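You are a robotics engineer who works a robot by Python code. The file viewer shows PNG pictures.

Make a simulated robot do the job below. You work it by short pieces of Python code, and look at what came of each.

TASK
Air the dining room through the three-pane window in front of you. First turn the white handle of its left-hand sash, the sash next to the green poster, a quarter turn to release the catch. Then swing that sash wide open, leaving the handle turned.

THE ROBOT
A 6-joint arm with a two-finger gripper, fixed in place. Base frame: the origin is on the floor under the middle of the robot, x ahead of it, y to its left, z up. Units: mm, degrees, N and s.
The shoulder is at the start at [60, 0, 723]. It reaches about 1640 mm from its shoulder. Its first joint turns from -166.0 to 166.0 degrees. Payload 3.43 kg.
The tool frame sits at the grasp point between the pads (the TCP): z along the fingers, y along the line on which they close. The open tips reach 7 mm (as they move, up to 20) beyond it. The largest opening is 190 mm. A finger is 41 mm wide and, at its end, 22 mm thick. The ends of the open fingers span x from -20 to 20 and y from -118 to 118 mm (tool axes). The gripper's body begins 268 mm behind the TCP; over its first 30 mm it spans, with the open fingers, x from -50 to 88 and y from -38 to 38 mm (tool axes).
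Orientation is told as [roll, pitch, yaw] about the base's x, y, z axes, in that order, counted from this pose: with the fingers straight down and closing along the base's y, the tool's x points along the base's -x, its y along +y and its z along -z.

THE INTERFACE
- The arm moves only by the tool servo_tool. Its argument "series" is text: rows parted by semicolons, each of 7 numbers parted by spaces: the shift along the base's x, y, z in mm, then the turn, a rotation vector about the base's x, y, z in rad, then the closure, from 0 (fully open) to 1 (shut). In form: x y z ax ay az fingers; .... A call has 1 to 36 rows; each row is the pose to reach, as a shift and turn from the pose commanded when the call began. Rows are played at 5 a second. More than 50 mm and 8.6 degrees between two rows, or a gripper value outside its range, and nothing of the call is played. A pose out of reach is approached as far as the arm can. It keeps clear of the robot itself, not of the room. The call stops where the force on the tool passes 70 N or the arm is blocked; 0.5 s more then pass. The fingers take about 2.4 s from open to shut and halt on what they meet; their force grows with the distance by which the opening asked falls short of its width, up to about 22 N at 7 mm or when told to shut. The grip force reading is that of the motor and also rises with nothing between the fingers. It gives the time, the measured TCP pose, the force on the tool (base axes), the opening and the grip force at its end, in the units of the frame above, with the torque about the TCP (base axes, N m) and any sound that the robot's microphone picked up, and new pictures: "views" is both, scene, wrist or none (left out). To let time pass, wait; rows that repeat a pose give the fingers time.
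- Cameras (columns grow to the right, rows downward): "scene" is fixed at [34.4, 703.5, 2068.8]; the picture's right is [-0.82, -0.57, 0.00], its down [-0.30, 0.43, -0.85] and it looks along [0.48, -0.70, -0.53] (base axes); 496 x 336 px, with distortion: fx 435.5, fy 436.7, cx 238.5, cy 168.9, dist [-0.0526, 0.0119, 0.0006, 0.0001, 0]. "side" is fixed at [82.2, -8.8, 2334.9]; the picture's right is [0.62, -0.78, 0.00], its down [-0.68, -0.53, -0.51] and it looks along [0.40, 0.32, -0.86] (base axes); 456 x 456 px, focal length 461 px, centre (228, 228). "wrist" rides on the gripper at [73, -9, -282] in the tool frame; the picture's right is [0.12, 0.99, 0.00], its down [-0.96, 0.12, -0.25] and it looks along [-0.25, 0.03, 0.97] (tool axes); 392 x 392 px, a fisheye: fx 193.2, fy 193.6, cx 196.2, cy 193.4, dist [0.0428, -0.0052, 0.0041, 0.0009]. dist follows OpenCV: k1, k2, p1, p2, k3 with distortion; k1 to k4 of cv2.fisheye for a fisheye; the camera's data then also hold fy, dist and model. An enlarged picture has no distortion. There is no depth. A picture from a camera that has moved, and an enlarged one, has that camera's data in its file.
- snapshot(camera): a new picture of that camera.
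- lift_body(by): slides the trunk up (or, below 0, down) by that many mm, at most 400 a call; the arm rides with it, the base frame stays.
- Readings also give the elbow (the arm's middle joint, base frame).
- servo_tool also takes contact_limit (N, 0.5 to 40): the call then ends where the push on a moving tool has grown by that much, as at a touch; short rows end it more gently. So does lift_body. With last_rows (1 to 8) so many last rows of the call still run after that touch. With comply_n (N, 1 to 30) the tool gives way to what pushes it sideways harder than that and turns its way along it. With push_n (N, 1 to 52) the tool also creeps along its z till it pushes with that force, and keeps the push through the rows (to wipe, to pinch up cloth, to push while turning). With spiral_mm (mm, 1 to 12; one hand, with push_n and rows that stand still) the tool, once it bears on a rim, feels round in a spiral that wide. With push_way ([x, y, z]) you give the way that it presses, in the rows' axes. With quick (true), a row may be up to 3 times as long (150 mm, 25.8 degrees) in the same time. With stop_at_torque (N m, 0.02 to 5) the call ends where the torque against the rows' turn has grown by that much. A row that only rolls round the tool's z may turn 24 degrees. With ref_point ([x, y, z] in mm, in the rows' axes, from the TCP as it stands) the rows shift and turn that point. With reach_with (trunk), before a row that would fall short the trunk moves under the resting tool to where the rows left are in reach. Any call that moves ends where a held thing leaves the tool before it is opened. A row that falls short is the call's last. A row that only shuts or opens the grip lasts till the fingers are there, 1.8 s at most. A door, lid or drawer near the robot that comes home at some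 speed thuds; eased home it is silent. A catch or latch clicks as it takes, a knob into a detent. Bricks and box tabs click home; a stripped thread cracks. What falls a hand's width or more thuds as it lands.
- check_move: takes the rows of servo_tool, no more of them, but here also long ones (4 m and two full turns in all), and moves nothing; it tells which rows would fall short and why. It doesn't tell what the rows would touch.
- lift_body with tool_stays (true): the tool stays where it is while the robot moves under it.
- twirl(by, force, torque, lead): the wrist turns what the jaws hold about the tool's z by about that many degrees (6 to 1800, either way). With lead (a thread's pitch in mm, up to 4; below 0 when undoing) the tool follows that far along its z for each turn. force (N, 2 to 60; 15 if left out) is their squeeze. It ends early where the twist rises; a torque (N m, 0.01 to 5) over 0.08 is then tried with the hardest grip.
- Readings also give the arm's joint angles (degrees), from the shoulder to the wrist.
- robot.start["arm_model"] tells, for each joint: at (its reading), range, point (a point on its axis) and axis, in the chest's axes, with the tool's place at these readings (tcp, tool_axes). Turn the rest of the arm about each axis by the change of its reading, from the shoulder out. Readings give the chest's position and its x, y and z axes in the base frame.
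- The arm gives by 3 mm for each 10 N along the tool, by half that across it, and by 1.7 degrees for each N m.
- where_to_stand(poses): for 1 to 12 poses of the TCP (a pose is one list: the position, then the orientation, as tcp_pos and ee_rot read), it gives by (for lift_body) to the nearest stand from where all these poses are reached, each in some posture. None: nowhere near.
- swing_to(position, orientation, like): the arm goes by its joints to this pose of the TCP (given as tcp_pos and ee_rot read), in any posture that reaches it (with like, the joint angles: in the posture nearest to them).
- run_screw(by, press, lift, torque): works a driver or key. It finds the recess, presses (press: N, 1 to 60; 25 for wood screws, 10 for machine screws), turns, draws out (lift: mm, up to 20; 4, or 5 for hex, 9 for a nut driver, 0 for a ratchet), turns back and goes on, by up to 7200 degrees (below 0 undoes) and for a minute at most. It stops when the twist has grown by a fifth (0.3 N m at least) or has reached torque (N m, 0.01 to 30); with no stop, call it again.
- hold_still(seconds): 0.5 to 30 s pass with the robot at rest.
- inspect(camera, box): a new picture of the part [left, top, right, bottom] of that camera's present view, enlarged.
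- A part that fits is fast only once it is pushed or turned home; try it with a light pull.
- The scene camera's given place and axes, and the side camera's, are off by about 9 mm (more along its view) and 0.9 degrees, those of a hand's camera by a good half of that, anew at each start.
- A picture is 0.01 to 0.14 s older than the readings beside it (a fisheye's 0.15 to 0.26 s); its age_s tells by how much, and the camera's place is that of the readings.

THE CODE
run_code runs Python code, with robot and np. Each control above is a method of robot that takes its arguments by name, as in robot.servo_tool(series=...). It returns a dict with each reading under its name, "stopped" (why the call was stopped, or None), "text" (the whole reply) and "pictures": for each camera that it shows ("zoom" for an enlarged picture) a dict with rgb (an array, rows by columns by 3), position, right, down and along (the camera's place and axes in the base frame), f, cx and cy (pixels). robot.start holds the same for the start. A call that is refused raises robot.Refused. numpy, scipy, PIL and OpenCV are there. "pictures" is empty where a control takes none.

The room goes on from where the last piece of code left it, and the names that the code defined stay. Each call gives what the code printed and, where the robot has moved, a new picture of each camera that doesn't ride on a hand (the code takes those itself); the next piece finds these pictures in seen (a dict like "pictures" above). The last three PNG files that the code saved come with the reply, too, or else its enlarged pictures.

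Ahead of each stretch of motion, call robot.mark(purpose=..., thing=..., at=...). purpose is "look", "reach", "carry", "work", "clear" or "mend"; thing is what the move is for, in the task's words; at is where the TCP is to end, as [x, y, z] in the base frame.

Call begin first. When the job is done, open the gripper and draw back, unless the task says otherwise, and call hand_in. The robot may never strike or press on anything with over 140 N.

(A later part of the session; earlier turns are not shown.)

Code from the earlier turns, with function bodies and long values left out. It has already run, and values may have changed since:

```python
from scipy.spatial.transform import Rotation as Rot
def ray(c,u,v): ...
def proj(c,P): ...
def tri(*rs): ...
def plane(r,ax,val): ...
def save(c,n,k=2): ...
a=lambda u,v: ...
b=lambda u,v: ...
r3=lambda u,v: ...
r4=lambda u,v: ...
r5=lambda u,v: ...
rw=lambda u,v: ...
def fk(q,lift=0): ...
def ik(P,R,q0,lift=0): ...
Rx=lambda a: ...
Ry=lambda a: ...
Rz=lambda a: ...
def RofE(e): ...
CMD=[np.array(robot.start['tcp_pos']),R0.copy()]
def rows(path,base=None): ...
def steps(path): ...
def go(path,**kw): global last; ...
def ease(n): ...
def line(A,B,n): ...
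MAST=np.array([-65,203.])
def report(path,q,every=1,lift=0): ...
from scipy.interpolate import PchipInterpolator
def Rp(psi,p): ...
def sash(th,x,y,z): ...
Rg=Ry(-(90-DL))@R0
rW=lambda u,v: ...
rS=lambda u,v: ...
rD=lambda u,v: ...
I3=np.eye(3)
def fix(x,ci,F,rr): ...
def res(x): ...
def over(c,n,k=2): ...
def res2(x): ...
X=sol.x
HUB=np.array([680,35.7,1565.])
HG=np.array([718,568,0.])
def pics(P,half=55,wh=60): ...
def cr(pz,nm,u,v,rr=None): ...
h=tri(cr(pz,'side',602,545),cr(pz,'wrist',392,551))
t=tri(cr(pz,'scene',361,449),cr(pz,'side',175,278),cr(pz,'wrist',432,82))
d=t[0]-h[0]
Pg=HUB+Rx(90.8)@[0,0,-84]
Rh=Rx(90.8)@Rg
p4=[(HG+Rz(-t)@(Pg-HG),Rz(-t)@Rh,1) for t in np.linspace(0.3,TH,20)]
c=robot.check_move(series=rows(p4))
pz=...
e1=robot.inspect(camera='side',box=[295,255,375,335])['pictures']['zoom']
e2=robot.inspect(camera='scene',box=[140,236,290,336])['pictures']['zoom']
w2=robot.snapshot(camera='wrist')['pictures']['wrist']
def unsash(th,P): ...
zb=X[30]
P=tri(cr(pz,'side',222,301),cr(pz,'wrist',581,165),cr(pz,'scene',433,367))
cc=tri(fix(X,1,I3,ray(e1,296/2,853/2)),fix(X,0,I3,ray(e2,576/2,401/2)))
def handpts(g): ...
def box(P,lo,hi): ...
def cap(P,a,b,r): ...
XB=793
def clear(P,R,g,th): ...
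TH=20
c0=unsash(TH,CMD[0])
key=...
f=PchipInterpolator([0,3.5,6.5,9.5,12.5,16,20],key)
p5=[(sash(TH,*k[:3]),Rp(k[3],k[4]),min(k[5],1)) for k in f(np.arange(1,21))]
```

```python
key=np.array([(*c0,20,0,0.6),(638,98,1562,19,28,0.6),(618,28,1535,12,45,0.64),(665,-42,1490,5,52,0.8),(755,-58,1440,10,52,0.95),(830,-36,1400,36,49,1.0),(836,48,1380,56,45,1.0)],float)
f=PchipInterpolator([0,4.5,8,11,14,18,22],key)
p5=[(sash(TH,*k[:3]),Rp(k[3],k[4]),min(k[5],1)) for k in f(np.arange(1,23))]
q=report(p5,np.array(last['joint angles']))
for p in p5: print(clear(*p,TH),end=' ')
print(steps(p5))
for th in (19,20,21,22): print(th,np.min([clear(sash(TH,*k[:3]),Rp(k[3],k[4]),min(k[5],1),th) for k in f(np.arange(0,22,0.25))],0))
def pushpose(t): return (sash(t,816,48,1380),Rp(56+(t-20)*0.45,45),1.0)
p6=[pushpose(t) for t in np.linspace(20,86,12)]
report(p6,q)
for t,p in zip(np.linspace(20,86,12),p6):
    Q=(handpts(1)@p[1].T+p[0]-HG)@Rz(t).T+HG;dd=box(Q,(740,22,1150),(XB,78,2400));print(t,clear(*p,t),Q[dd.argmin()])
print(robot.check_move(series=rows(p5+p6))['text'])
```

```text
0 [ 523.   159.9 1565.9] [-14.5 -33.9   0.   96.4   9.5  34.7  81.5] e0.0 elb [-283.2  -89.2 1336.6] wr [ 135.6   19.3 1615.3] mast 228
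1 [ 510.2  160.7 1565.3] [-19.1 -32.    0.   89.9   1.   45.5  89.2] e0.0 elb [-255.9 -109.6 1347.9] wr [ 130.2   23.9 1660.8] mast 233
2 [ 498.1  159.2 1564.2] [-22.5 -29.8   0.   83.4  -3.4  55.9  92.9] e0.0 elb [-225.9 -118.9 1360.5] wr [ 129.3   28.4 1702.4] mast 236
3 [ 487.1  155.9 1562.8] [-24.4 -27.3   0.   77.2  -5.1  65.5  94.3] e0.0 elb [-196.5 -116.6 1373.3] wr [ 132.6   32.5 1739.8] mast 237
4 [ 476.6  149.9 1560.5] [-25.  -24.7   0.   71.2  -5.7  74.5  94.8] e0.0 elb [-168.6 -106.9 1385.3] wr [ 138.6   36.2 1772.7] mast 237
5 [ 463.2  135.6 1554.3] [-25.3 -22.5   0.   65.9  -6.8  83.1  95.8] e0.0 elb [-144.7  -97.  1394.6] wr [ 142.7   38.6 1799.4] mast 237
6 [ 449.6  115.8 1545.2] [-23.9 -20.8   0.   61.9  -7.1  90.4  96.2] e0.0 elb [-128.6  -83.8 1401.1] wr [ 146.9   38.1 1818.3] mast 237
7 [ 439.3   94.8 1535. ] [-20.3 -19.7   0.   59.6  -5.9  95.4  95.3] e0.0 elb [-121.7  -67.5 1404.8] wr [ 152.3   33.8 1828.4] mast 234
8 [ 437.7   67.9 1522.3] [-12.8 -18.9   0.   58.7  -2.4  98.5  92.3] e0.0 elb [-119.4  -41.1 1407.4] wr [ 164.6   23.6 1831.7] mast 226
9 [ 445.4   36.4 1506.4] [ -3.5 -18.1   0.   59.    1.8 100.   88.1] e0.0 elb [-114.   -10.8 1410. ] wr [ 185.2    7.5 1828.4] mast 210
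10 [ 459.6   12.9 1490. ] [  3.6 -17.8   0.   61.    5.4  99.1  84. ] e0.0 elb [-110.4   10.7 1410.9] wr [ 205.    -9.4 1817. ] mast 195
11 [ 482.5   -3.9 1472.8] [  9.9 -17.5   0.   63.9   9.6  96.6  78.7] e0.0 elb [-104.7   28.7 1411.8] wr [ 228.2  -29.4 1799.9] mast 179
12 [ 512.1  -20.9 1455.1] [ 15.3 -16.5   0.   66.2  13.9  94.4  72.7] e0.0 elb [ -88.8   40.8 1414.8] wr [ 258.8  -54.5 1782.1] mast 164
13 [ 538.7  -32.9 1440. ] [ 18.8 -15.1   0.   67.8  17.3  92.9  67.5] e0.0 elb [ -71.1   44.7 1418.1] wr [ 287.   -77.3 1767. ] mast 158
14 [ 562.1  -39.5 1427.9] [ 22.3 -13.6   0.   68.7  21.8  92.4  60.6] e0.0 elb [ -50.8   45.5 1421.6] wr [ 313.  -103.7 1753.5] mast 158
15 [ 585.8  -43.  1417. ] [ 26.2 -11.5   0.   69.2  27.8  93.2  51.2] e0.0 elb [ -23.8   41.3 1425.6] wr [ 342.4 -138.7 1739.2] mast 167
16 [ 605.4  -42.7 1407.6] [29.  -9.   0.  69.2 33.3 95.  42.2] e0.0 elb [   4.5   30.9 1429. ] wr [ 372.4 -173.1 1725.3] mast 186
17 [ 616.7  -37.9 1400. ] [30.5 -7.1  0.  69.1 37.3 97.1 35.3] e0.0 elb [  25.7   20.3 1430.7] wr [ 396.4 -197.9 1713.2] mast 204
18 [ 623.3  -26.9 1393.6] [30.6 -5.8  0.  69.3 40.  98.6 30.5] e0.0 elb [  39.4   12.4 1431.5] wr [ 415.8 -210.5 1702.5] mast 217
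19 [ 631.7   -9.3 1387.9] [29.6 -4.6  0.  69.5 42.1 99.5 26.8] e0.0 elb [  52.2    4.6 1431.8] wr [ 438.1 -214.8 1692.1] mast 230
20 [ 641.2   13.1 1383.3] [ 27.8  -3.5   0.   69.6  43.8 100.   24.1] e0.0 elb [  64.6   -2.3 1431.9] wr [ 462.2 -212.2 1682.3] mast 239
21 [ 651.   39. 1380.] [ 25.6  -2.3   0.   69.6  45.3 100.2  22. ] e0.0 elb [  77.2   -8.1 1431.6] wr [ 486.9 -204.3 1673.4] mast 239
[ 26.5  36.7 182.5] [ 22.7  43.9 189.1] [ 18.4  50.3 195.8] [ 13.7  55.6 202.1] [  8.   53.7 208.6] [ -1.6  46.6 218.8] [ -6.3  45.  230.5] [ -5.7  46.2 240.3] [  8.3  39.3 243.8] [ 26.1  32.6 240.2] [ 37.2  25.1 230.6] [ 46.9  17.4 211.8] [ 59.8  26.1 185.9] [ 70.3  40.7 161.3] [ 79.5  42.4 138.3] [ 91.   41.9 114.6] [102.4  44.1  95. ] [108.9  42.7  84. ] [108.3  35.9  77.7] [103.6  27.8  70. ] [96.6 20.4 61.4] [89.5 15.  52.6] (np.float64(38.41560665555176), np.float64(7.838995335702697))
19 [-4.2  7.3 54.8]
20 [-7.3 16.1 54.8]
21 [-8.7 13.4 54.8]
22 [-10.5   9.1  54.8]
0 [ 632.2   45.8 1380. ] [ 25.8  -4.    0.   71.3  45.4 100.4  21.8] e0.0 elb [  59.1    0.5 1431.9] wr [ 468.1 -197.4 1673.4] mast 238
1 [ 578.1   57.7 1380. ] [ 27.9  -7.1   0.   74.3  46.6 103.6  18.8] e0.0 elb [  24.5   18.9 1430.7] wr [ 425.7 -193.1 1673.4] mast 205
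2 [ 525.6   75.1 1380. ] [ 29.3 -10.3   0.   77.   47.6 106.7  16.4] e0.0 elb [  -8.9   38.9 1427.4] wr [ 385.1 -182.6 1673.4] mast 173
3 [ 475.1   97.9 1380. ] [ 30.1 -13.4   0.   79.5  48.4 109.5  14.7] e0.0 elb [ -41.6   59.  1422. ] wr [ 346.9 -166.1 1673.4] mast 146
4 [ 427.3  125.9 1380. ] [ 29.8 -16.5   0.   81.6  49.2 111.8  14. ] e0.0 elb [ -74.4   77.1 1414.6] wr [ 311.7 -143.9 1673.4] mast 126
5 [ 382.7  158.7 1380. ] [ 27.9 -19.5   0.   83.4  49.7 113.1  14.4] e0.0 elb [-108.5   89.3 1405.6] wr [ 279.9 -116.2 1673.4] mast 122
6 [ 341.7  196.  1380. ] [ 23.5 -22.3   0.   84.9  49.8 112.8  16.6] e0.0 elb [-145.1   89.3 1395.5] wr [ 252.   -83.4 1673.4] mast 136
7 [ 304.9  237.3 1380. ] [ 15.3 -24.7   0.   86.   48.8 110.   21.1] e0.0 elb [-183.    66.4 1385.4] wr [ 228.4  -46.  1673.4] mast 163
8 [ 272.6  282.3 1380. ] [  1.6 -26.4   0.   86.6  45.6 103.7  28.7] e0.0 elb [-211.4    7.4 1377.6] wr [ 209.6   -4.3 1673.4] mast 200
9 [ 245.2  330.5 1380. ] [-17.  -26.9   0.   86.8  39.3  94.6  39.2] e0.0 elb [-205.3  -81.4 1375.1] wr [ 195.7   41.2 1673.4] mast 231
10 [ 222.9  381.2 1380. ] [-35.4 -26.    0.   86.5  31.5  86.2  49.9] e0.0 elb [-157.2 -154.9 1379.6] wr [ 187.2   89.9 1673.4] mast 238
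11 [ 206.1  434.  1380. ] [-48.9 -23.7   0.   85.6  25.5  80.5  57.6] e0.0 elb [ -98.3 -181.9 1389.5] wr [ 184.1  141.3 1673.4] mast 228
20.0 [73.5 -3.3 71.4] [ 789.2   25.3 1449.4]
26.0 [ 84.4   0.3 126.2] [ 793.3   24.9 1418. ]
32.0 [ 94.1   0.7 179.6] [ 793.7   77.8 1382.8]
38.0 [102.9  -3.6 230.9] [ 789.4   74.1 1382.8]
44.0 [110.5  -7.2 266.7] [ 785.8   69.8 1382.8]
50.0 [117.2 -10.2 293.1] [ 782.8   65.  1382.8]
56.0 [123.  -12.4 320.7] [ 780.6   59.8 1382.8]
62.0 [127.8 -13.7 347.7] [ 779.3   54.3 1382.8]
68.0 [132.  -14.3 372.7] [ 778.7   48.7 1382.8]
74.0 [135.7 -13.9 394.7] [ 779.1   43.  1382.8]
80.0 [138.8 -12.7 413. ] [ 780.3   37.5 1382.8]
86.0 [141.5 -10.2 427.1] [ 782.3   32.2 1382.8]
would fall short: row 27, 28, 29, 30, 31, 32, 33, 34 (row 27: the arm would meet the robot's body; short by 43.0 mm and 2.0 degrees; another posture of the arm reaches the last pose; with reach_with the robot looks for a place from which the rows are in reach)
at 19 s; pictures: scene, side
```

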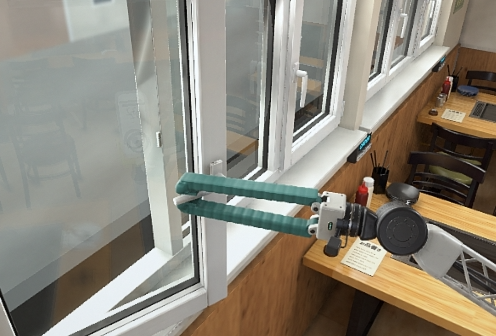

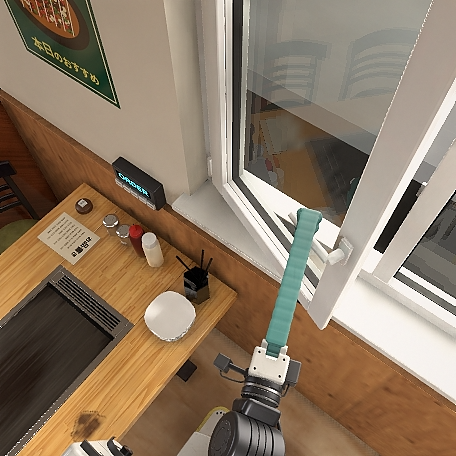

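```python
from scipy.optimize import brentq
ZP=1430
key=np.array([(*c0,20,0,0.62),(634,100,1570,19,28,0.62),(612,28,1562,12,45,0.76),(660,-46,1525,5,51,0.92),(755,-60,1480,10,51,1.0),(830,-36,1445,36,48,1.0),(835,55,ZP,55,46,1.0)],float)
f=PchipInterpolator([0,4.5,8,11,14,18,22],key)
p5=[(sash(TH,*k[:3]),Rp(k[3],k[4]),min(k[5],1)) for k in f(np.arange(1,23))]
q=report(p5,np.array(last['joint angles']))
for p in p5: print(clear(*p,TH),end=' ')
print(steps(p5))
for th in (19,20,21,22): print(th,np.min([clear(sash(TH,*k[:3]),Rp(k[3],k[4]),min(k[5],1),th) for k in f(np.arange(0,22,0.25))],0),np.min([clear(sash(TH,*k[:3]),Rp(k[3],k[4]),min(f(max(s-2,0))[5],1),th) for s,k in zip(np.arange(0,22,0.25),f(np.arange(0,22,0.25)))],0))
yawf=PchipInterpolator([20,45,60,75,90],[55,56,61,72,86]);yf=PchipInterpolator([20,35,50,65,90],[55,45,36,38,44])
def pushpose(t):
    R=Rp(float(yawf(t)),46);y=float(yf(t))
    x=brentq(lambda x:clear(sash(t,x,y,ZP),R,1,t)[1],805,860)
    return (sash(t,x,y,ZP),R,1.0)
p6=[pushpose(t) for t in np.linspace(20,86,12)]
report(p6,q)
for t,p in zip(np.linspace(20,86,12),p6):
    Q=(handpts(1)@p[1].T+p[0]-HG)@Rz(t).T+HG;dd=box(Q,(740,22,1150),(XB,78,2400));print(t,unsash(t,p[0]),Q[dd.argmin()])
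print(robot.check_move(series=rows(p5+p6))['text'])
```

```text
0 [ 522.   160.4 1568.2] [-15.1 -33.8   0.   96.1   8.5  34.9  82.4] e0.0 elb [-281.9  -92.2 1336.9] wr [ 134.7   19.8 1617.5] mast 229
1 [ 508.5  161.9 1569.3] [-20.4 -31.9   0.   89.3  -0.8  45.9  90.7] e0.0 elb [-252.  -116.4 1348.6] wr [ 128.5   25.1 1664.9] mast 234
2 [ 495.8  161.2 1569.9] [-24.7 -29.5   0.   82.5  -5.8  56.7  94.9] e0.0 elb [-218.9 -128.5 1361.8] wr [ 127.    30.4 1708.1] mast 237
3 [ 484.3  158.8 1570. ] [-27.1 -26.9   0.   76.   -7.8  66.6  96.5] e0.0 elb [-186.8 -127.  1375.1] wr [ 129.8   35.3 1747. ] mast 238
4 [ 473.2  153.4 1569.8] [-28.1 -24.1   0.   69.4  -8.4  76.   97. ] e0.0 elb [-156.5 -116.  1387.8] wr [ 135.3   39.7 1782.1] mast 238
5 [ 459.   139.1 1568.3] [-28.4 -21.5   0.   62.9  -9.3  85.5  97.6] e0.0 elb [-128.2 -102.1 1398.7] wr [ 139.    42.2 1814.1] mast 238
6 [ 444.5  118.7 1565.6] [-26.7 -19.1   0.   57.2  -9.2  93.8  97.6] e0.0 elb [-106.3  -84.1 1406.9] wr [ 142.6   41.2 1839.5] mast 238
7 [ 433.7   96.8 1562. ] [-22.7 -17.5   0.   53.3  -7.6  99.7  96.3] e0.0 elb [ -94.   -64.7 1411.8] wr [ 146.7   35.8 1855.4] mast 236
8 [ 431.6   68.4 1553.7] [-14.  -16.6   0.   51.7  -3.3 102.8  92.8] e0.0 elb [ -91.5  -37.9 1414.4] wr [ 156.4   23.7 1861.1] mast 227
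9 [ 439.    35.  1539.7] [ -2.9 -16.    0.   52.1   2.3 104.   87.9] e0.0 elb [ -88.9   -7.7 1415.9] wr [ 174.2    5.6 1858. ] mast 209
10 [ 453.5   10.9 1525. ] [  5.1 -15.9   0.   54.2   6.5 103.   83.6] e0.0 elb [ -86.5   12.9 1416.3] wr [ 193.3  -11.9 1847.5] mast 191
11 [ 478.1   -5.7 1509.8] [ 11.3 -15.5   0.   57.   10.8 100.5  78.6] e0.0 elb [ -80.1   28.  1417.2] wr [ 218.2  -31.7 1832.3] mast 176
12 [ 510.   -22.6 1493.6] [ 16.6 -14.4   0.   59.3  15.1  98.3  73. ] e0.0 elb [ -63.7   36.9 1419.9] wr [ 251.1  -56.9 1816.1] mast 166
13 [ 538.   -34.8 1480. ] [ 20.  -13.    0.   60.8  18.5  96.8  68.1] e0.0 elb [ -45.7   38.4 1422.8] wr [ 280.8  -80.1 1802.5] mast 166
14 [ 561.9  -41.4 1469.2] [ 23.5 -11.5   0.   61.7  23.1  96.4  61.6] e0.0 elb [ -26.1   37.5 1425.6] wr [ 307.1 -107.2 1790.1] mast 170
15 [ 585.8  -44.5 1459.5] [27.3 -9.4  0.  62.1 29.3 97.1 52.8] e0.0 elb [  -0.2   31.2 1428.6] wr [ 336.7 -142.8 1776.5] mast 184
16 [ 605.5  -43.5 1451.3] [30.  -6.9  0.  62.  35.  99.  44.5] e0.0 elb [  27.3   19.  1430.8] wr [ 367.2 -177.4 1763.6] mast 206
17 [ 616.7  -37.9 1445. ] [ 31.2  -5.    0.   61.6  39.  101.1  38.3] e0.0 elb [  48.5    7.1 1431.7] wr [ 392.  -201.1 1753.4] mast 226
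18 [ 623.3  -25.7 1439.9] [ 30.9  -3.6   0.   61.4  41.3 102.6  34.4] e0.0 elb [  62.5   -1.4 1431.9] wr [ 412.5 -211.1 1745.5] mast 239
19 [ 632.    -6.5 1435.5] [ 29.4  -2.4   0.   61.1  42.9 103.6  31.6] e0.0 elb [  76.    -8.9 1431.7] wr [ 436.1 -211.6 1738.5] mast 239
20 [ 641.9   17.9 1432.1] [ 27.   -1.2   0.   60.6  44.  104.1  29.8] e0.0 elb [  89.7  -15.  1431.1] wr [ 461.4 -204.1 1732.6] mast 239
21 [ 652.5   45.9 1430. ] [ 24.    0.    0.   59.9  44.7 104.3  28.8] e0.0 elb [ 104.1  -19.6 1430.3] wr [ 487.1 -190.2 1728.5] mast 239
[ 22.7  37.9 183.6] [ 23.5  46.2 191.2] [ 22.4  53.6 198.7] [ 19.3  59.9 205.7] [ 15.4  58.4 213. ] [ 10.9  53.3 225.6] [ 10.4  55.2 240.8] [  8.   59.1 253.8] [  9.2  53.6 259.4] [ 24.6  49.1 256.5] [ 40.4  40.2 245.7] [ 42.8  26.2 223.6] [ 55.1  29.3 193.4] [ 66.5  42.4 165.7] [ 76.9  45.5 140.8] [ 88.1  43.6 115.6] [97.9 44.8 95.2] [101.7  42.7  84. ] [98.2 35.1 77.7] [91.6 26.1 69.7] [84.5 17.9 60.5] [79.6 11.5 50.8] (np.float64(39.525107262552694), np.float64(7.85113587399821))
19 [13.1  4.2 53.3] [10.2  4.2 53.3]
20 [ 7.3 12.9 53.3] [ 3.2 12.9 53.3]
21 [ 1.1 20.8 53.3] [-4.4 19.3 53.3]
22 [-5.8 12.9 53.3] [-7.3 12.9 53.3]
0 [ 641.2   50.  1430. ] [ 24.1  -1.    0.   61.   44.7 104.3  28.7] e0.0 elb [  92.6  -14.5 1431. ] wr [ 475.9 -186.1 1728.5] mast 239
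1 [ 581.3   59.3 1430. ] [ 26.4  -5.7   0.   65.8  45.5 105.7  27.1] e0.0 elb [  39.9   10.1 1431.5] wr [ 416.2 -177.  1728.5] mast 220
2 [ 523.8   74.9 1430. ] [ 28.4 -10.1   0.   69.6  46.3 107.4  26.2] e0.0 elb [  -7.7   36.8 1427.6] wr [ 359.5 -162.  1728.5] mast 176
3 [ 471.4   94.2 1430. ] [ 30.  -14.1   0.   72.6  47.2 109.3  25.7] e0.0 elb [ -48.6   63.  1420.6] wr [ 308.3 -143.4 1728.5] mast 141
4 [ 422.3  117.1 1430. ] [ 31.3 -17.8   0.   75.   48.1 111.2  25.8] e0.0 elb [ -85.4   88.4 1411. ] wr [ 260.8 -121.7 1728.5] mast 116
5 [ 377.1  146.6 1430. ] [ 30.8 -21.1   0.   76.7  48.7 112.6  26.8] e0.0 elb [-120.4  107.6 1399.9] wr [ 219.9  -95.1 1728.5] mast 110
6 [ 337.1  182.2 1430. ] [ 26.9 -23.8   0.   77.9  48.6 112.6  29. ] e0.0 elb [-155.7  109.4 1389.2] wr [ 189.4  -65.4 1728.5] mast 125
7 [ 300.9  222.3 1430. ] [ 17.  -26.    0.   78.6  46.3 109.4  34.2] e0.0 elb [-195.7   78.2 1379.3] wr [ 165.7  -32.3 1728.5] mast 158
8 [ 268.8  266.4 1430. ] [ -1.7 -27.2   0.   78.9  39.9 102.2  43.5] e0.0 elb [-220.2   -8.3 1373.9] wr [ 152.5    2.6 1728.5] mast 207
9 [ 241.2  314.5 1430. ] [-25.5 -26.9   0.   78.8  29.9  93.5  55.6] e0.0 elb [-189.9 -119.3 1375.4] wr [ 148.1   41.6 1728.5] mast 237
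10 [ 218.6  366.4 1430. ] [-43.9 -25.1   0.   78.3  21.9  87.8  64.6] e0.0 elb [-124.8 -178.5 1383.6] wr [ 150.4   86.4 1728.5] mast 233
11 [ 201.7  421.9 1430. ] [-53.5 -22.2   0.   77.2  19.4  84.9  66.9] e0.0 elb [ -72.  -179.4 1395.9] wr [ 161.4  136.4 1728.5] mast 222
20.0 [ 823.   55. 1430.] [ 793.    22.3 1513.9]
26.0 [ 818.1   50.9 1430. ] [ 793.    23.1 1504.5]
32.0 [ 814.7   46.9 1430. ] [ 793.    23.3 1442.5]
38.0 [ 815.4   42.9 1430. ] [ 793.    72.7 1432.3]
44.0 [ 818.6   38.3 1430. ] [ 793.    65.4 1432.3]
50.0 [ 821.7   36.  1430. ] [ 793.    59.8 1432.3]
56.0 [ 824.8   36.5 1430. ] [ 793.    55.9 1432.3]
62.0 [ 827.4   37.5 1430. ] [ 793.    51.8 1432.3]
68.0 [ 829.4   38.5 1430. ] [ 793.    46.6 1432.3]
74.0 [ 830.3   39.8 1430. ] [ 793.    40.7 1432.3]
80.0 [ 829.8   41.2 1430. ] [ 793.    34.9 1432.3]
86.0 [ 827.7   42.8 1430. ] [ 793.    29.3 1432.3]
would fall short: row 27, 28, 29, 30, 31, 32, 33, 34 (row 27: the arm would meet the robot's body; short by 54.0 mm and 0.0 degrees; another posture of the arm reaches the last pose; with reach_with the robot looks for a place from which the rows are in reach)
at 19 s; pictures: scene, side
```

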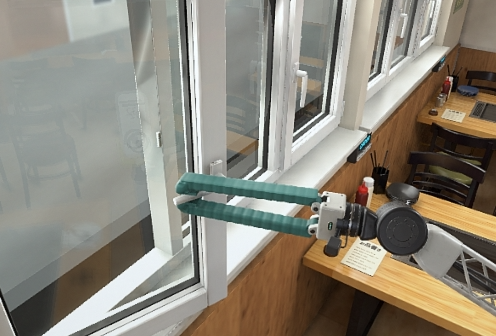

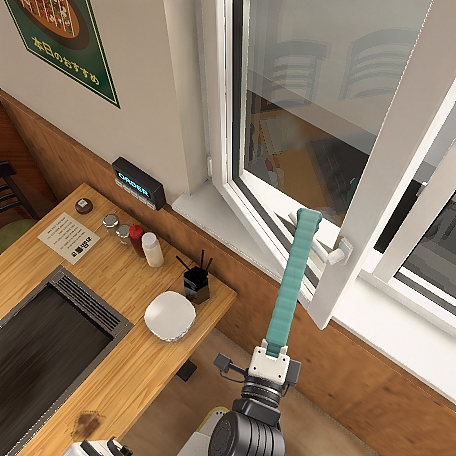

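```python
def mastd(q):
    pts=fk(q)[2];return min(np.linalg.norm((a+(b-a)*s)[:2]-MAST) for a,b in ((pts[1],pts[3]),(pts[3],pts[5])) for s in np.linspace(0,1,30))
for z in (1240,1300,1380):
  for p in (45,53,60):
    out=[]
    for yw in (60,70,80,90):
        md=[];j6=[];qq=np.array([30,-15,0,75,47,110,20.])
        for t in (38,44,50,56):
            qq,e=ik(sash(t,826,52,z),Rp(yw+(t-47)*.4,p),qq);md.append(mastd(qq));j6.append(qq[5])
        out.append('%d: %.0f/%.0f'%(yw,min(md),max(j6)))
    print(z,p,out)
```

```text
1240 45 ['60: 114/99', '70: 118/104', '80: 131/108', '90: 151/112']
1240 53 ['60: 143/96', '70: 144/101', '80: 154/106', '90: 165/110']
1240 60 ['60: 167/96', '70: 169/100', '80: 171/105', '90: 181/108']
1300 45 ['60: 114/103', '70: 122/108', '80: 135/112', '90: 155/117']
1300 53 ['60: 147/101', '70: 147/106', '80: 157/111', '90: 171/115']
1300 60 ['60: 170/101', '70: 171/106', '80: 178/110', '90: 185/114']
1380 45 ['60: 117/109', '70: 126/114', '80: 145/118', '90: 164/123']
1380 53 ['60: 150/108', '70: 156/113', '80: 168/118', '90: 182/122']
1380 60 ['60: 177/109', '70: 182/114', '80: 187/118', '90: 199/123']
at 19 s; pictures: none, as the robot has not moved
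```

```python
ZP=1350;PP=55
key=np.array([(*c0,20,0,0.64),(624,98,1572,21.5,31,0.66),(600,26,1566,16.5,47,0.82),(655,-52,1520,5,53,0.95),(755,-63,1455,12,55,1.0),(834,-38,1385,38,55,1.0),(838,48,ZP,58,PP,1.0)],float)
f=PchipInterpolator([0,5,8.5,11.5,15,19,23],key)
p5=[(sash(TH,*k[:3]),Rp(k[3],k[4]),min(k[5],1)) for k in f(np.arange(1,24))]
q=report(p5,np.array(last['joint angles']))
print(steps(p5))
ss=np.arange(0,23.01,0.25)
for th in (19,20,21,22): print(th,np.min([clear(sash(TH,*k[:3]),Rp(k[3],k[4]),min(k[5],1),th) for k in f(ss)],0),np.min([clear(sash(TH,*k[:3]),Rp(k[3],k[4]),min(f(max(s-2,0))[5],1),th) for s,k in zip(ss,f(ss))],0))
yawf=PchipInterpolator([20,47,90],[58,67,86]);yf=PchipInterpolator([20,35,50,65,90],[48,42,42,46,52])
def pushpose(t):
    R=Rp(float(yawf(t)),PP);y=float(yf(t))
    x=brentq(lambda x:clear(sash(t,x,y,ZP),R,1,t)[1],805,860)
    return (sash(t,x,y,ZP),R,1.0)
p6=[pushpose(t) for t in np.linspace(20,86,12)]
report(p6,q)
for t,p in zip(np.linspace(20,86,12),p6):
    Q=(handpts(1)@p[1].T+p[0]-HG)@Rz(t).T+HG;dd=box(Q,(740,22,1150),(XB,78,2400));print(t,unsash(t,p[0]),Q[dd.argmin()],'body',box(Q[-165:],(722,4,1150),(XB,78,2400)).min().round())
print(robot.check_move(series=rows(p5+p6))['text'])
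```

```text
0 [ 521.1  160.9 1568.6] [-11.4 -33.8   0.   95.9  15.9  36.   75.9] e0.0 elb [-286.4  -70.1 1337.3] wr [ 135.8   15.  1619. ] mast 224
1 [ 506.6  163.  1570.3] [-14.  -31.8   0.   88.9   9.5  47.   81.8] e0.0 elb [-261.9  -80.6 1349.2] wr [ 130.4   17.3 1667.6] mast 227
2 [ 493.   163.2 1571.3] [-16.8 -29.4   0.   82.    5.1  57.4  85.7] e0.0 elb [-232.4  -88.8 1362.4] wr [ 129.4   20.7 1711.7] mast 231
3 [ 480.3  161.6 1571.9] [-19.  -26.8   0.   75.3   2.4  67.2  88. ] e0.0 elb [-200.8  -90.3 1375.8] wr [ 132.    24.5 1751.1] mast 233
4 [ 468.9  158.5 1572. ] [-20.1 -24.    0.   68.8   1.3  76.3  89. ] e0.0 elb [-169.2  -84.  1388.4] wr [ 137.9   28.1 1785.7] mast 234
5 [ 455.7  149.2 1571.5] [-19.8 -21.3   0.   62.3   0.9  85.2  89.2] e0.0 elb [-139.6  -72.1 1399.2] wr [ 143.2   29.6 1817. ] mast 234
6 [ 440.2  131.6 1569.9] [-17.9 -18.8   0.   56.3   1.2  93.9  89. ] e0.0 elb [-114.1  -56.5 1407.7] wr [ 146.2   27.5 1843.6] mast 232
7 [ 426.6  110.1 1567.5] [-14.2 -16.8   0.   51.3   2.4 101.   88.1] e0.0 elb [ -94.2  -39.3 1413.7] wr [ 148.9   22.2 1863.1] mast 228
8 [ 419.5   85.6 1562.7] [ -9.1 -15.7   0.   48.6   4.  105.5  86.7] e0.0 elb [ -82.9  -23.  1416.9] wr [ 153.    14.6 1872.7] mast 220
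9 [ 424.2   49.7 1548.1] [ -2.4 -15.4   0.   49.3   5.  106.9  85.6] e0.0 elb [ -81.1   -6.1 1417.6] wr [ 165.3    4.3 1869.2] mast 208
10 [ 437.8   16.8 1529. ] [  3.8 -15.3   0.   51.8   6.  106.2  84.2] e0.0 elb [ -80.     9.1 1417.8] wr [ 186.    -8.4 1858. ] mast 194
11 [ 457.3    0.2 1511.3] [  8.3 -14.9   0.   54.3   8.3 104.7  81.2] e0.0 elb [ -74.4   19.6 1418.6] wr [ 211.2  -22.2 1844.7] mast 184
12 [ 483.4  -14.  1492.8] [ 13.  -14.1   0.   56.7  11.6 102.9  76.5] e0.0 elb [ -62.    28.1 1420.6] wr [ 242.5  -42.1 1829.5] mast 175
13 [ 511.7  -27.3 1473.7] [ 16.8 -12.9   0.   59.   14.9 101.1  71.3] e0.0 elb [ -46.4   32.1 1423. ] wr [ 275.4  -65.  1812.7] mast 172
14 [ 537.   -37.6 1455. ] [ 19.6 -11.9   0.   61.2  17.8  99.4  66.2] e0.0 elb [ -32.7   33.1 1424.9] wr [ 304.1  -87.1 1794.9] mast 173
15 [ 561.3  -44.2 1436.1] [ 22.4 -10.6   0.   63.2  21.4  98.3  59.6] e0.0 elb [ -16.2   31.5 1427. ] wr [ 333.3 -112.7 1776.1] mast 178
16 [ 586.8  -47.6 1416.8] [24.9 -8.5  0.  64.3 25.8 98.4 51.2] e0.0 elb [   8.5   24.  1429.6] wr [ 368.8 -143.2 1756.8] mast 194
17 [ 608.1  -46.8 1399.1] [26.3 -6.1  0.  64.7 29.4 99.5 43. ] e0.0 elb [  35.1   12.4 1431.3] wr [ 404.7 -170.6 1739.1] mast 215
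18 [ 619.7  -41.1 1385. ] [ 26.8  -4.4   0.   65.   31.9 100.9  36.6] e0.0 elb [  54.5    2.9 1431.8] wr [ 432.2 -187.7 1724.9] mast 233
19 [ 625.9  -29.1 1373.8] [ 26.1  -3.3   0.   65.4  33.3 102.   32.1] e0.0 elb [  66.8   -3.2 1431.8] wr [ 453.3 -193.  1713.7] mast 239
20 [ 633.9  -10.9 1363.9] [ 24.5  -2.2   0.   65.5  34.2 102.7  28.7] e0.0 elb [  79.3   -8.7 1431.6] wr [ 476.8 -189.7 1703.8] mast 239
21 [ 643.1   12.1 1355.7] [ 22.1  -1.    0.   65.4  34.8 103.1  26.3] e0.0 elb [  92.8  -13.2 1431. ] wr [ 501.6 -179.4 1695.7] mast 239
22 [ 652.9   38.3 1350. ] [ 19.3   0.2   0.   64.8  35.1 103.4  24.6] e0.0 elb [ 107.6  -16.6 1430.1] wr [ 526.8 -163.5 1689.9] mast 239
(np.float64(40.45501854354511), np.float64(7.639471688574314))
19 [20.   9.1 51.2] [20.7  9.1 51.2]
20 [16.8 18.1 51.2] [15.3 18.1 51.2]
21 [10.7 20.8 51.2] [ 9.9 20.8 51.2]
22 [ 4.6 12.9 51.2] [ 2.5 12.9 51.2]
0 [ 635.2   44.8 1350. ] [ 19.3  -1.4   0.   66.5  35.1 103.3  24.6] e0.0 elb [  89.2  -10.2 1431.2] wr [ 509.1 -157.1 1689.9] mast 239
1 [ 575.8   55.  1350. ] [ 20.8  -5.6   0.   70.8  35.9 105.   22. ] e0.0 elb [  40.2    7.6 1431.5] wr [ 456.1 -150.7 1689.9] mast 222
2 [ 522.1   70.6 1350. ] [ 21.7  -9.3   0.   74.1  36.5 106.8  20.1] e0.0 elb [  -2.5   25.  1428.6] wr [ 409.3 -139.1 1689.9] mast 189
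3 [ 474.1   91.1 1350. ] [ 21.6 -12.7   0.   76.8  37.1 108.4  19.1] e0.0 elb [ -40.5   39.9 1423.5] wr [ 368.8 -122.4 1689.9] mast 165
4 [ 428.   116.8 1350. ] [ 20.4 -15.9   0.   79.   37.4 109.6  19. ] e0.0 elb [ -77.8   51.2 1416.4] wr [ 330.8 -100.5 1689.9] mast 152
5 [ 384.3  147.3 1350. ] [ 17.3 -18.9   0.   80.9  37.5 110.1  20.3] e0.0 elb [-115.    54.7 1407.6] wr [ 295.7  -73.6 1689.9] mast 157
6 [ 344.3  183.3 1350. ] [ 11.3 -21.5   0.   82.3  37.  109.2  23.8] e0.0 elb [-150.9   42.3 1398.3] wr [ 264.9  -41.1 1689.9] mast 174
7 [ 308.7  224.1 1350. ] [  1.1 -23.6   0.   83.3  35.  106.1  30.2] e0.0 elb [-179.2    4.5 1390.1] wr [ 239.    -3.6 1689.9] mast 201
8 [ 276.8  268.7 1350. ] [-13.7 -24.8   0.   83.7  31.  101.   39.7] e0.0 elb [-185.4  -60.1 1385.2] wr [ 217.4   38.2 1689.9] mast 227
9 [ 249.3  317.  1350. ] [-30.9 -24.6   0.   83.7  25.1  95.   50.7] e0.0 elb [-155.3 -129.4 1385.8] wr [ 200.9   83.9 1689.9] mast 239
10 [ 226.9  368.6 1350. ] [-45.9 -23.1   0.   83.   19.3  90.3  60.1] e0.0 elb [-102.2 -168.  1392.2] wr [ 189.9  133.4 1689.9] mast 232
11 [ 210.  423. 1350.] [-56.3 -20.4   0.   81.8  15.5  87.   65.9] e0.0 elb [ -52.  -168.6 1402.3] wr [ 185.1  186.3 1689.9] mast 217
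20.0 [ 819.2   48.  1350. ] [ 793.    23.4 1376.3] body 55.0
26.0 [ 815.1   44.6 1350. ] [ 793.    23.6 1433.8] body 70.0
32.0 [ 815.5   42.3 1350. ] [ 793.    72.1 1347.4] body 80.0
38.0 [ 819.4   42.  1350. ] [ 793.    68.3 1347.4] body 85.0
44.0 [ 822.9   42.  1350. ] [ 793.    64.3 1347.4] body 90.0
50.0 [ 825.8   42.  1350. ] [ 793.    59.8 1347.4] body 97.0
56.0 [ 828.   43. 1350.] [ 793.    55.9 1347.4] body 105.0
62.0 [ 829.5   45.1 1350. ] [ 793.    52.6 1347.4] body 112.0
68.0 [ 830.2   46.8 1350. ] [ 793.    48.8 1347.4] body 120.0
74.0 [ 830.1   48.2 1350. ] [ 793.    44.6 1347.4] body 128.0
80.0 [ 829.1   49.7 1350. ] [ 793.    40.4 1347.4] body 135.0
86.0 [ 827.2   51.1 1350. ] [ 793.    36.3 1347.4] body 141.0
every row is in reach
at 19 s; pictures: scene, side
```

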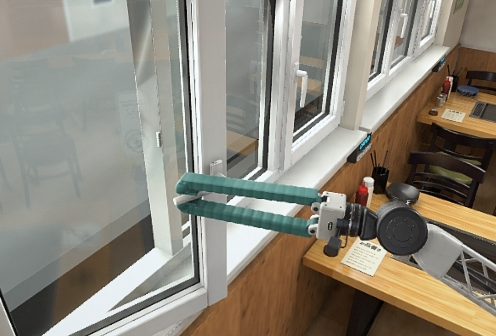

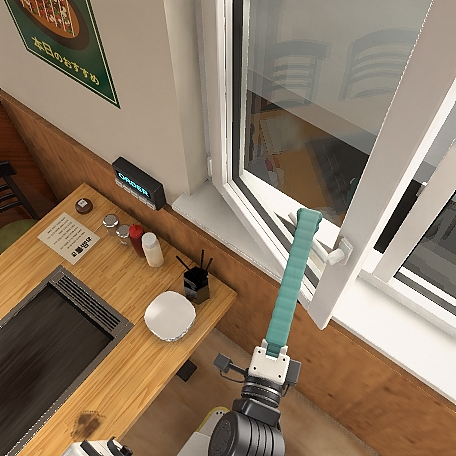

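```python
robot.mark(purpose='clear',thing='white handle of the left-hand sash',at=CMD[0].tolist())
r=go([(CMD[0].copy(),CMD[1].copy(),0.64)],views='none')
pz=pics(np.array(r['tcp_pos'])+[40,-60,-60],half=90,wh=100)
```

```text
time: 20.8
tcp_pos: [532.6, 156.5, 1568.7]
ee_rot: [90.7, 0.6, -69.8]
wrist_force: [-0.3, -0.3, 0.1]
mean force: [-0.09, 0.43, 0.02]
wrist_torque: [-0.01, 0.05, -0.02]
gripper_width: 68.9
grasp_force: 0.1
joint angles: [-8.4, -35.5, 0.0, 103.6, 30.1, 24.2, 62.9]
elbow: [-311.8, -55.4, 1325.4]
joints allow a turn about the tool's z of: [110.0, -240.0]
trunk travel left (down, up): [-98.0, 142.0]
chest position: [0.7, -0.3, 723.3]
chest axes: [[1.0, 0.0, 0.0001], [0.0, 1.0, 0.0], [-0.0001, 0.0, 1.0]]
at 21 s; pictures: scene, side, p_wrist.png, p_scene.png, p_side.png
```

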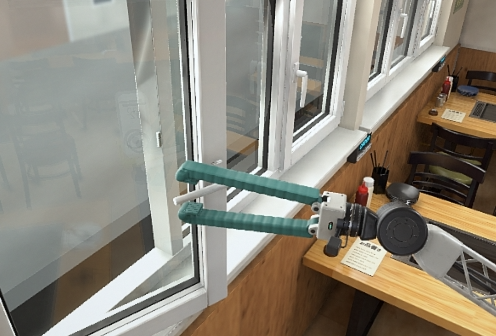

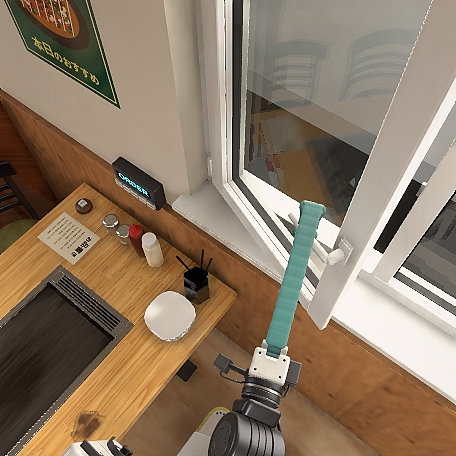

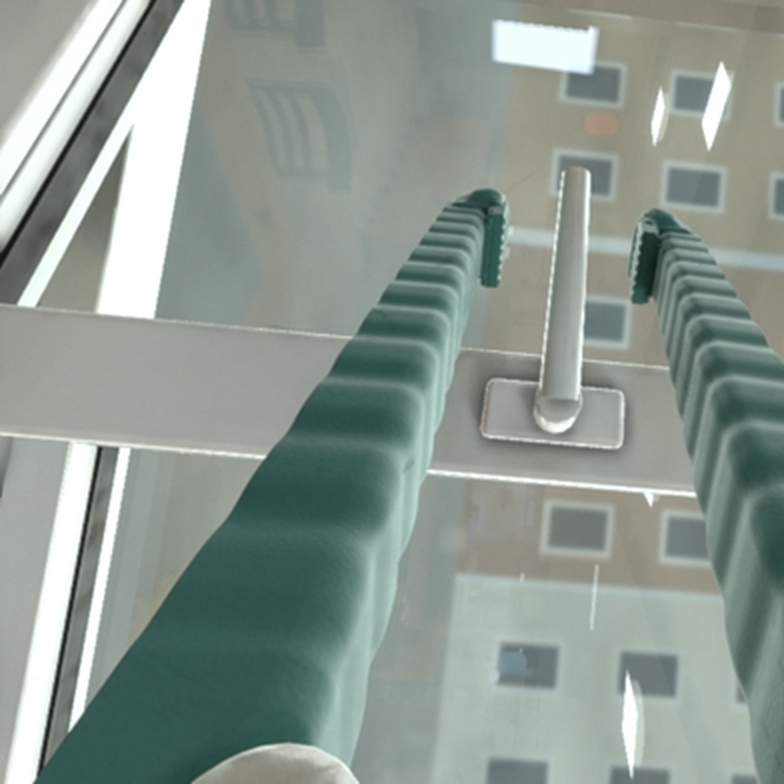

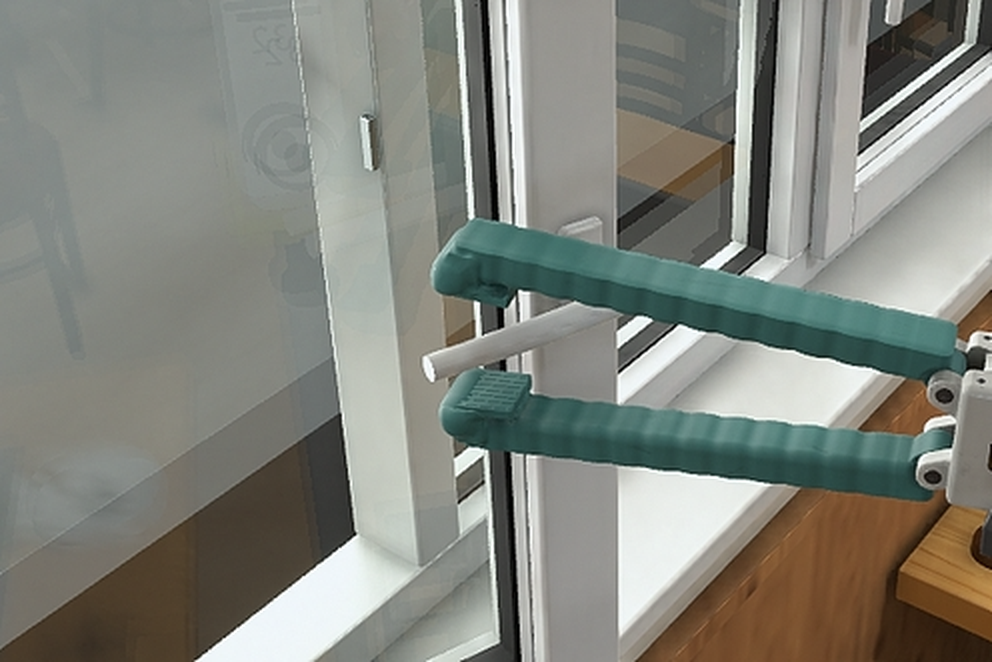

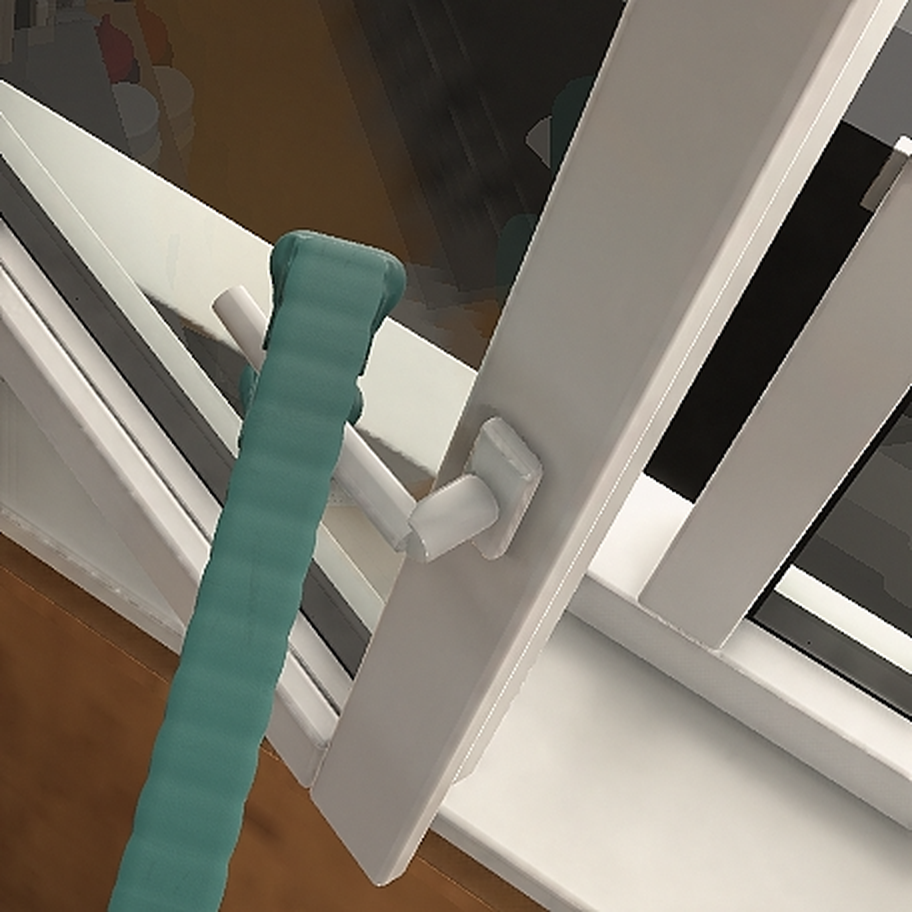

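```python
robot.mark(purpose='reach',thing='left-hand sash',at=p5[-1][0].tolist())
r=go(p5,views='none');print(r['stopped'],p5[-1][0])
pz=pics(np.array(r['tcp_pos'])+[-30,0,20],half=80,wh=90)
```

```text
time: 25.9
tcp_pos: [652.2, 38.2, 1349.7]
ee_rot: [34.8, 0.0, -32.0]
wrist_force: [-0.3, 0.1, 1.5]
wrist_torque: [0.07, -0.04, 0.03]
gripper_width: 0.3
grasp_force: 20.2
joint angles: [19.1, 0.2, 0.0, 64.7, 34.8, 103.5, 24.7]
elbow: [106.4, -17.4, 1428.1]
joints allow a turn about the tool's z of: [140.0, -190.0]
trunk travel left (down, up): [-98.0, 142.0]
chest position: [0.6, -0.4, 723.3]
chest axes: [[1.0, -0.0001, 0.0], [0.0001, 1.0, 0.0001], [0.0, -0.0001, 1.0]]
None [ 652.9   38.3 1350. ]
at 26 s; pictures: scene, side, p_wrist.png, p_scene.png, p_side.png
```

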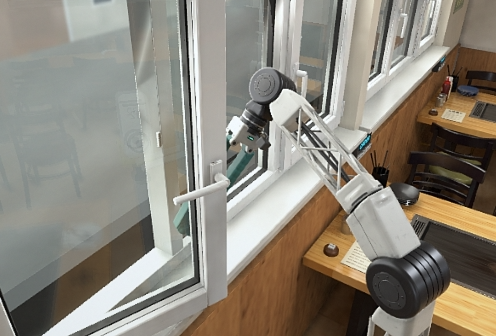

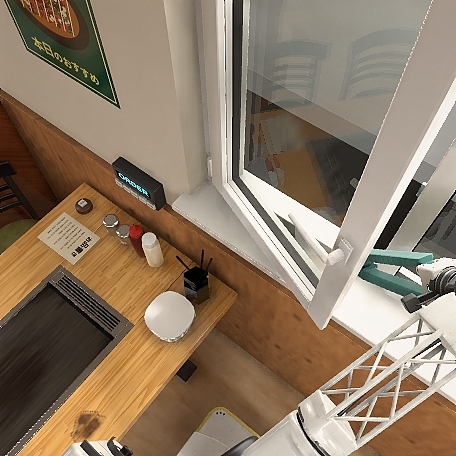

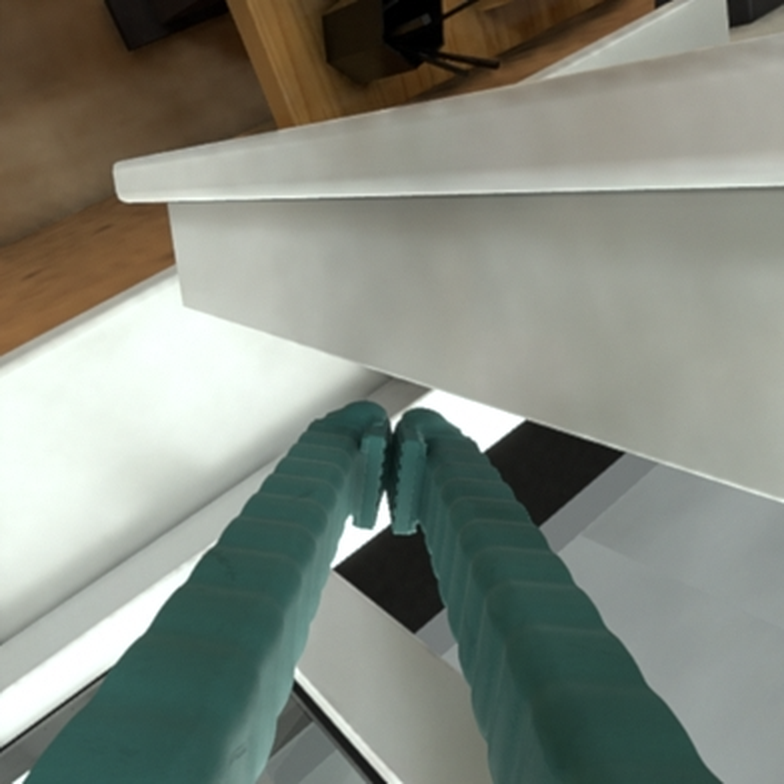

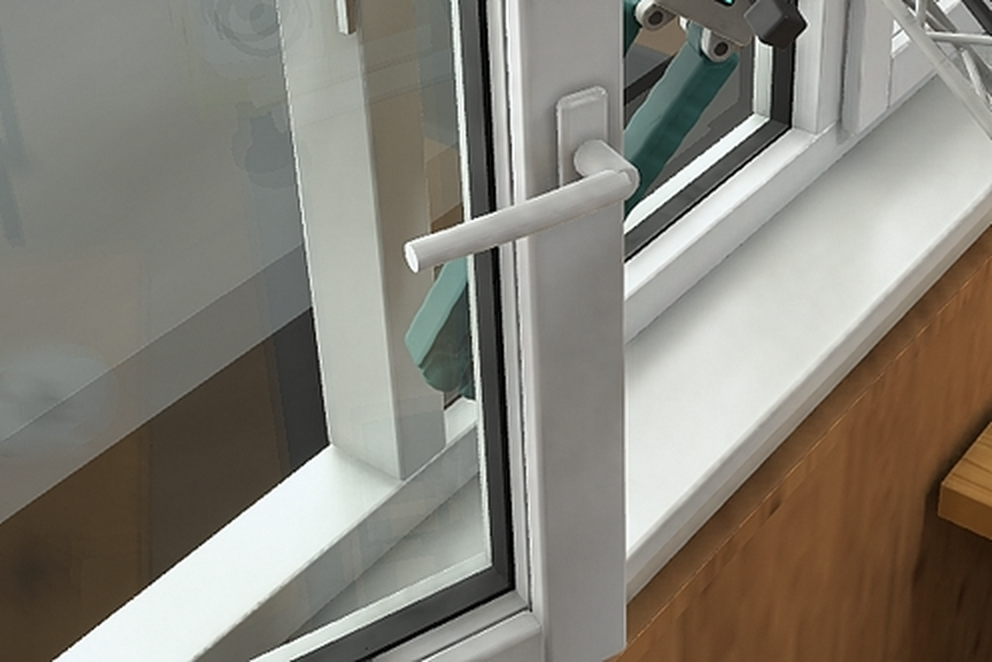

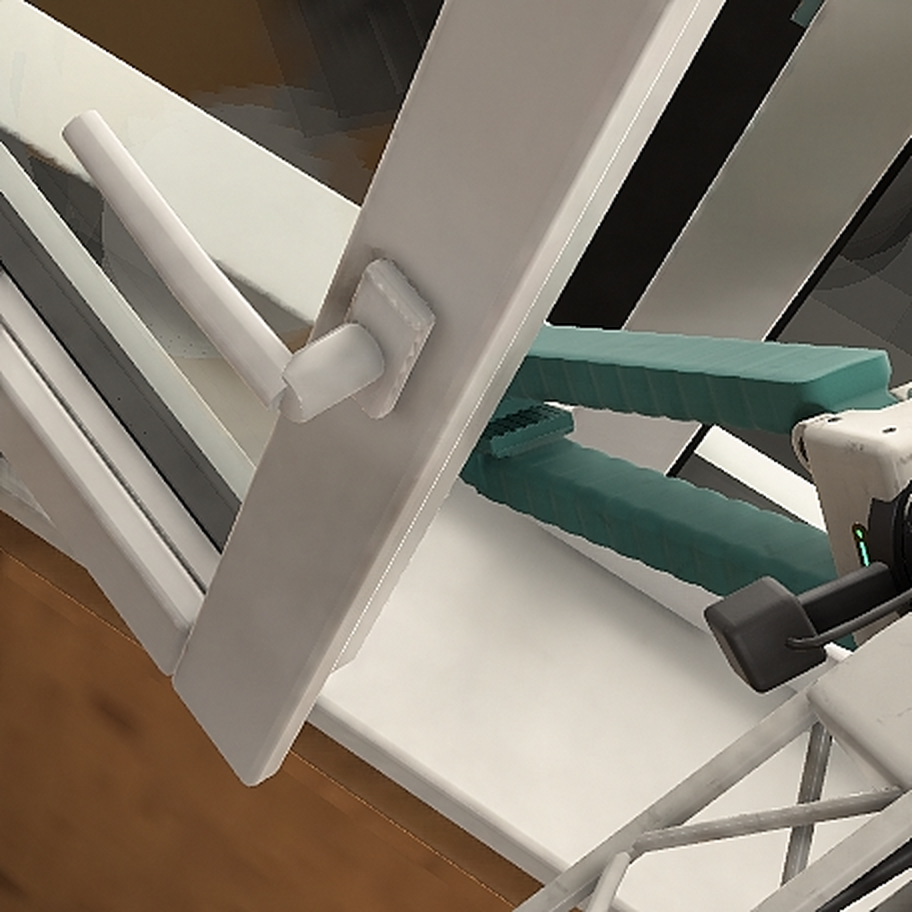

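```python
bc=tri(cr(pz,'wrist',184,305),fix(X,1,I3,ray(e1,503/2,598/2)));print('back corner',bc,unsash(20,bc[0]))
lc=tri(cr(pz,'wrist',114,165),fix(X,1,I3,ray(e1,300/2,853/2)));print('lip corner',lc,unsash(20,lc[0]))
assert abs(unsash(20,bc[0])[0]-XB)<10
n=33;tt=np.arange(1,n+1)/n
ths=18+(72-18)*(0.15*tt+0.85*(3*tt**2-2*tt**3))
p6=[pushpose(t) for t in ths];print(steps(p6))
c=robot.check_move(series=rows(p6));print(c['text'])
assert 'would fall short' not in c['text']
robot.mark(purpose='work',thing='left-hand sash',at=p6[-1][0].tolist())
r=go(p6,views='none');print(r['stopped'],p6[-1][0])
w3=robot.snapshot(camera='wrist')['pictures']['wrist'];save(w3,'w3')
d3=robot.snapshot(camera='side')['pictures']['side'];save(d3,'d3')
```

```text
back corner (array([ 593.7,   34.3, 1193.1]), [0.2, 0.2]) [ 783.7   24.  1193.1]
lip corner (array([ 519.8,   39.6, 1178.7]), [0.2, 0.2]) [ 712.5    3.7 1178.7]
(np.float64(20.677522845090024), np.float64(0.8843317174831612))
every row is in reach
time: 32.8
tcp_pos: [258.1, 299.4, 1349.3]
ee_rot: [34.7, -0.2, -12.6]
wrist_force: [-1.1, -0.1, -0.5]
wrist_torque: [0.01, -0.01, -0.02]
gripper_width: 0.3
grasp_force: 20.6
joint angles: [-25.7, -24.7, 0.0, 83.7, 26.6, 96.9, 47.4]
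elbow: [-167.4, -108.9, 1385.6]
joints allow a turn about the tool's z of: [120.0, -220.0]
trunk travel left (down, up): [-98.0, 142.0]
chest position: [0.6, -0.4, 723.3]
chest axes: [[1.0, 0.0, 0.0001], [0.0, 1.0, 0.0001], [-0.0001, -0.0001, 1.0]]
None [ 257.9  300.5 1350. ]
at 33 s; pictures: scene, side, w3.png, d3.png
```

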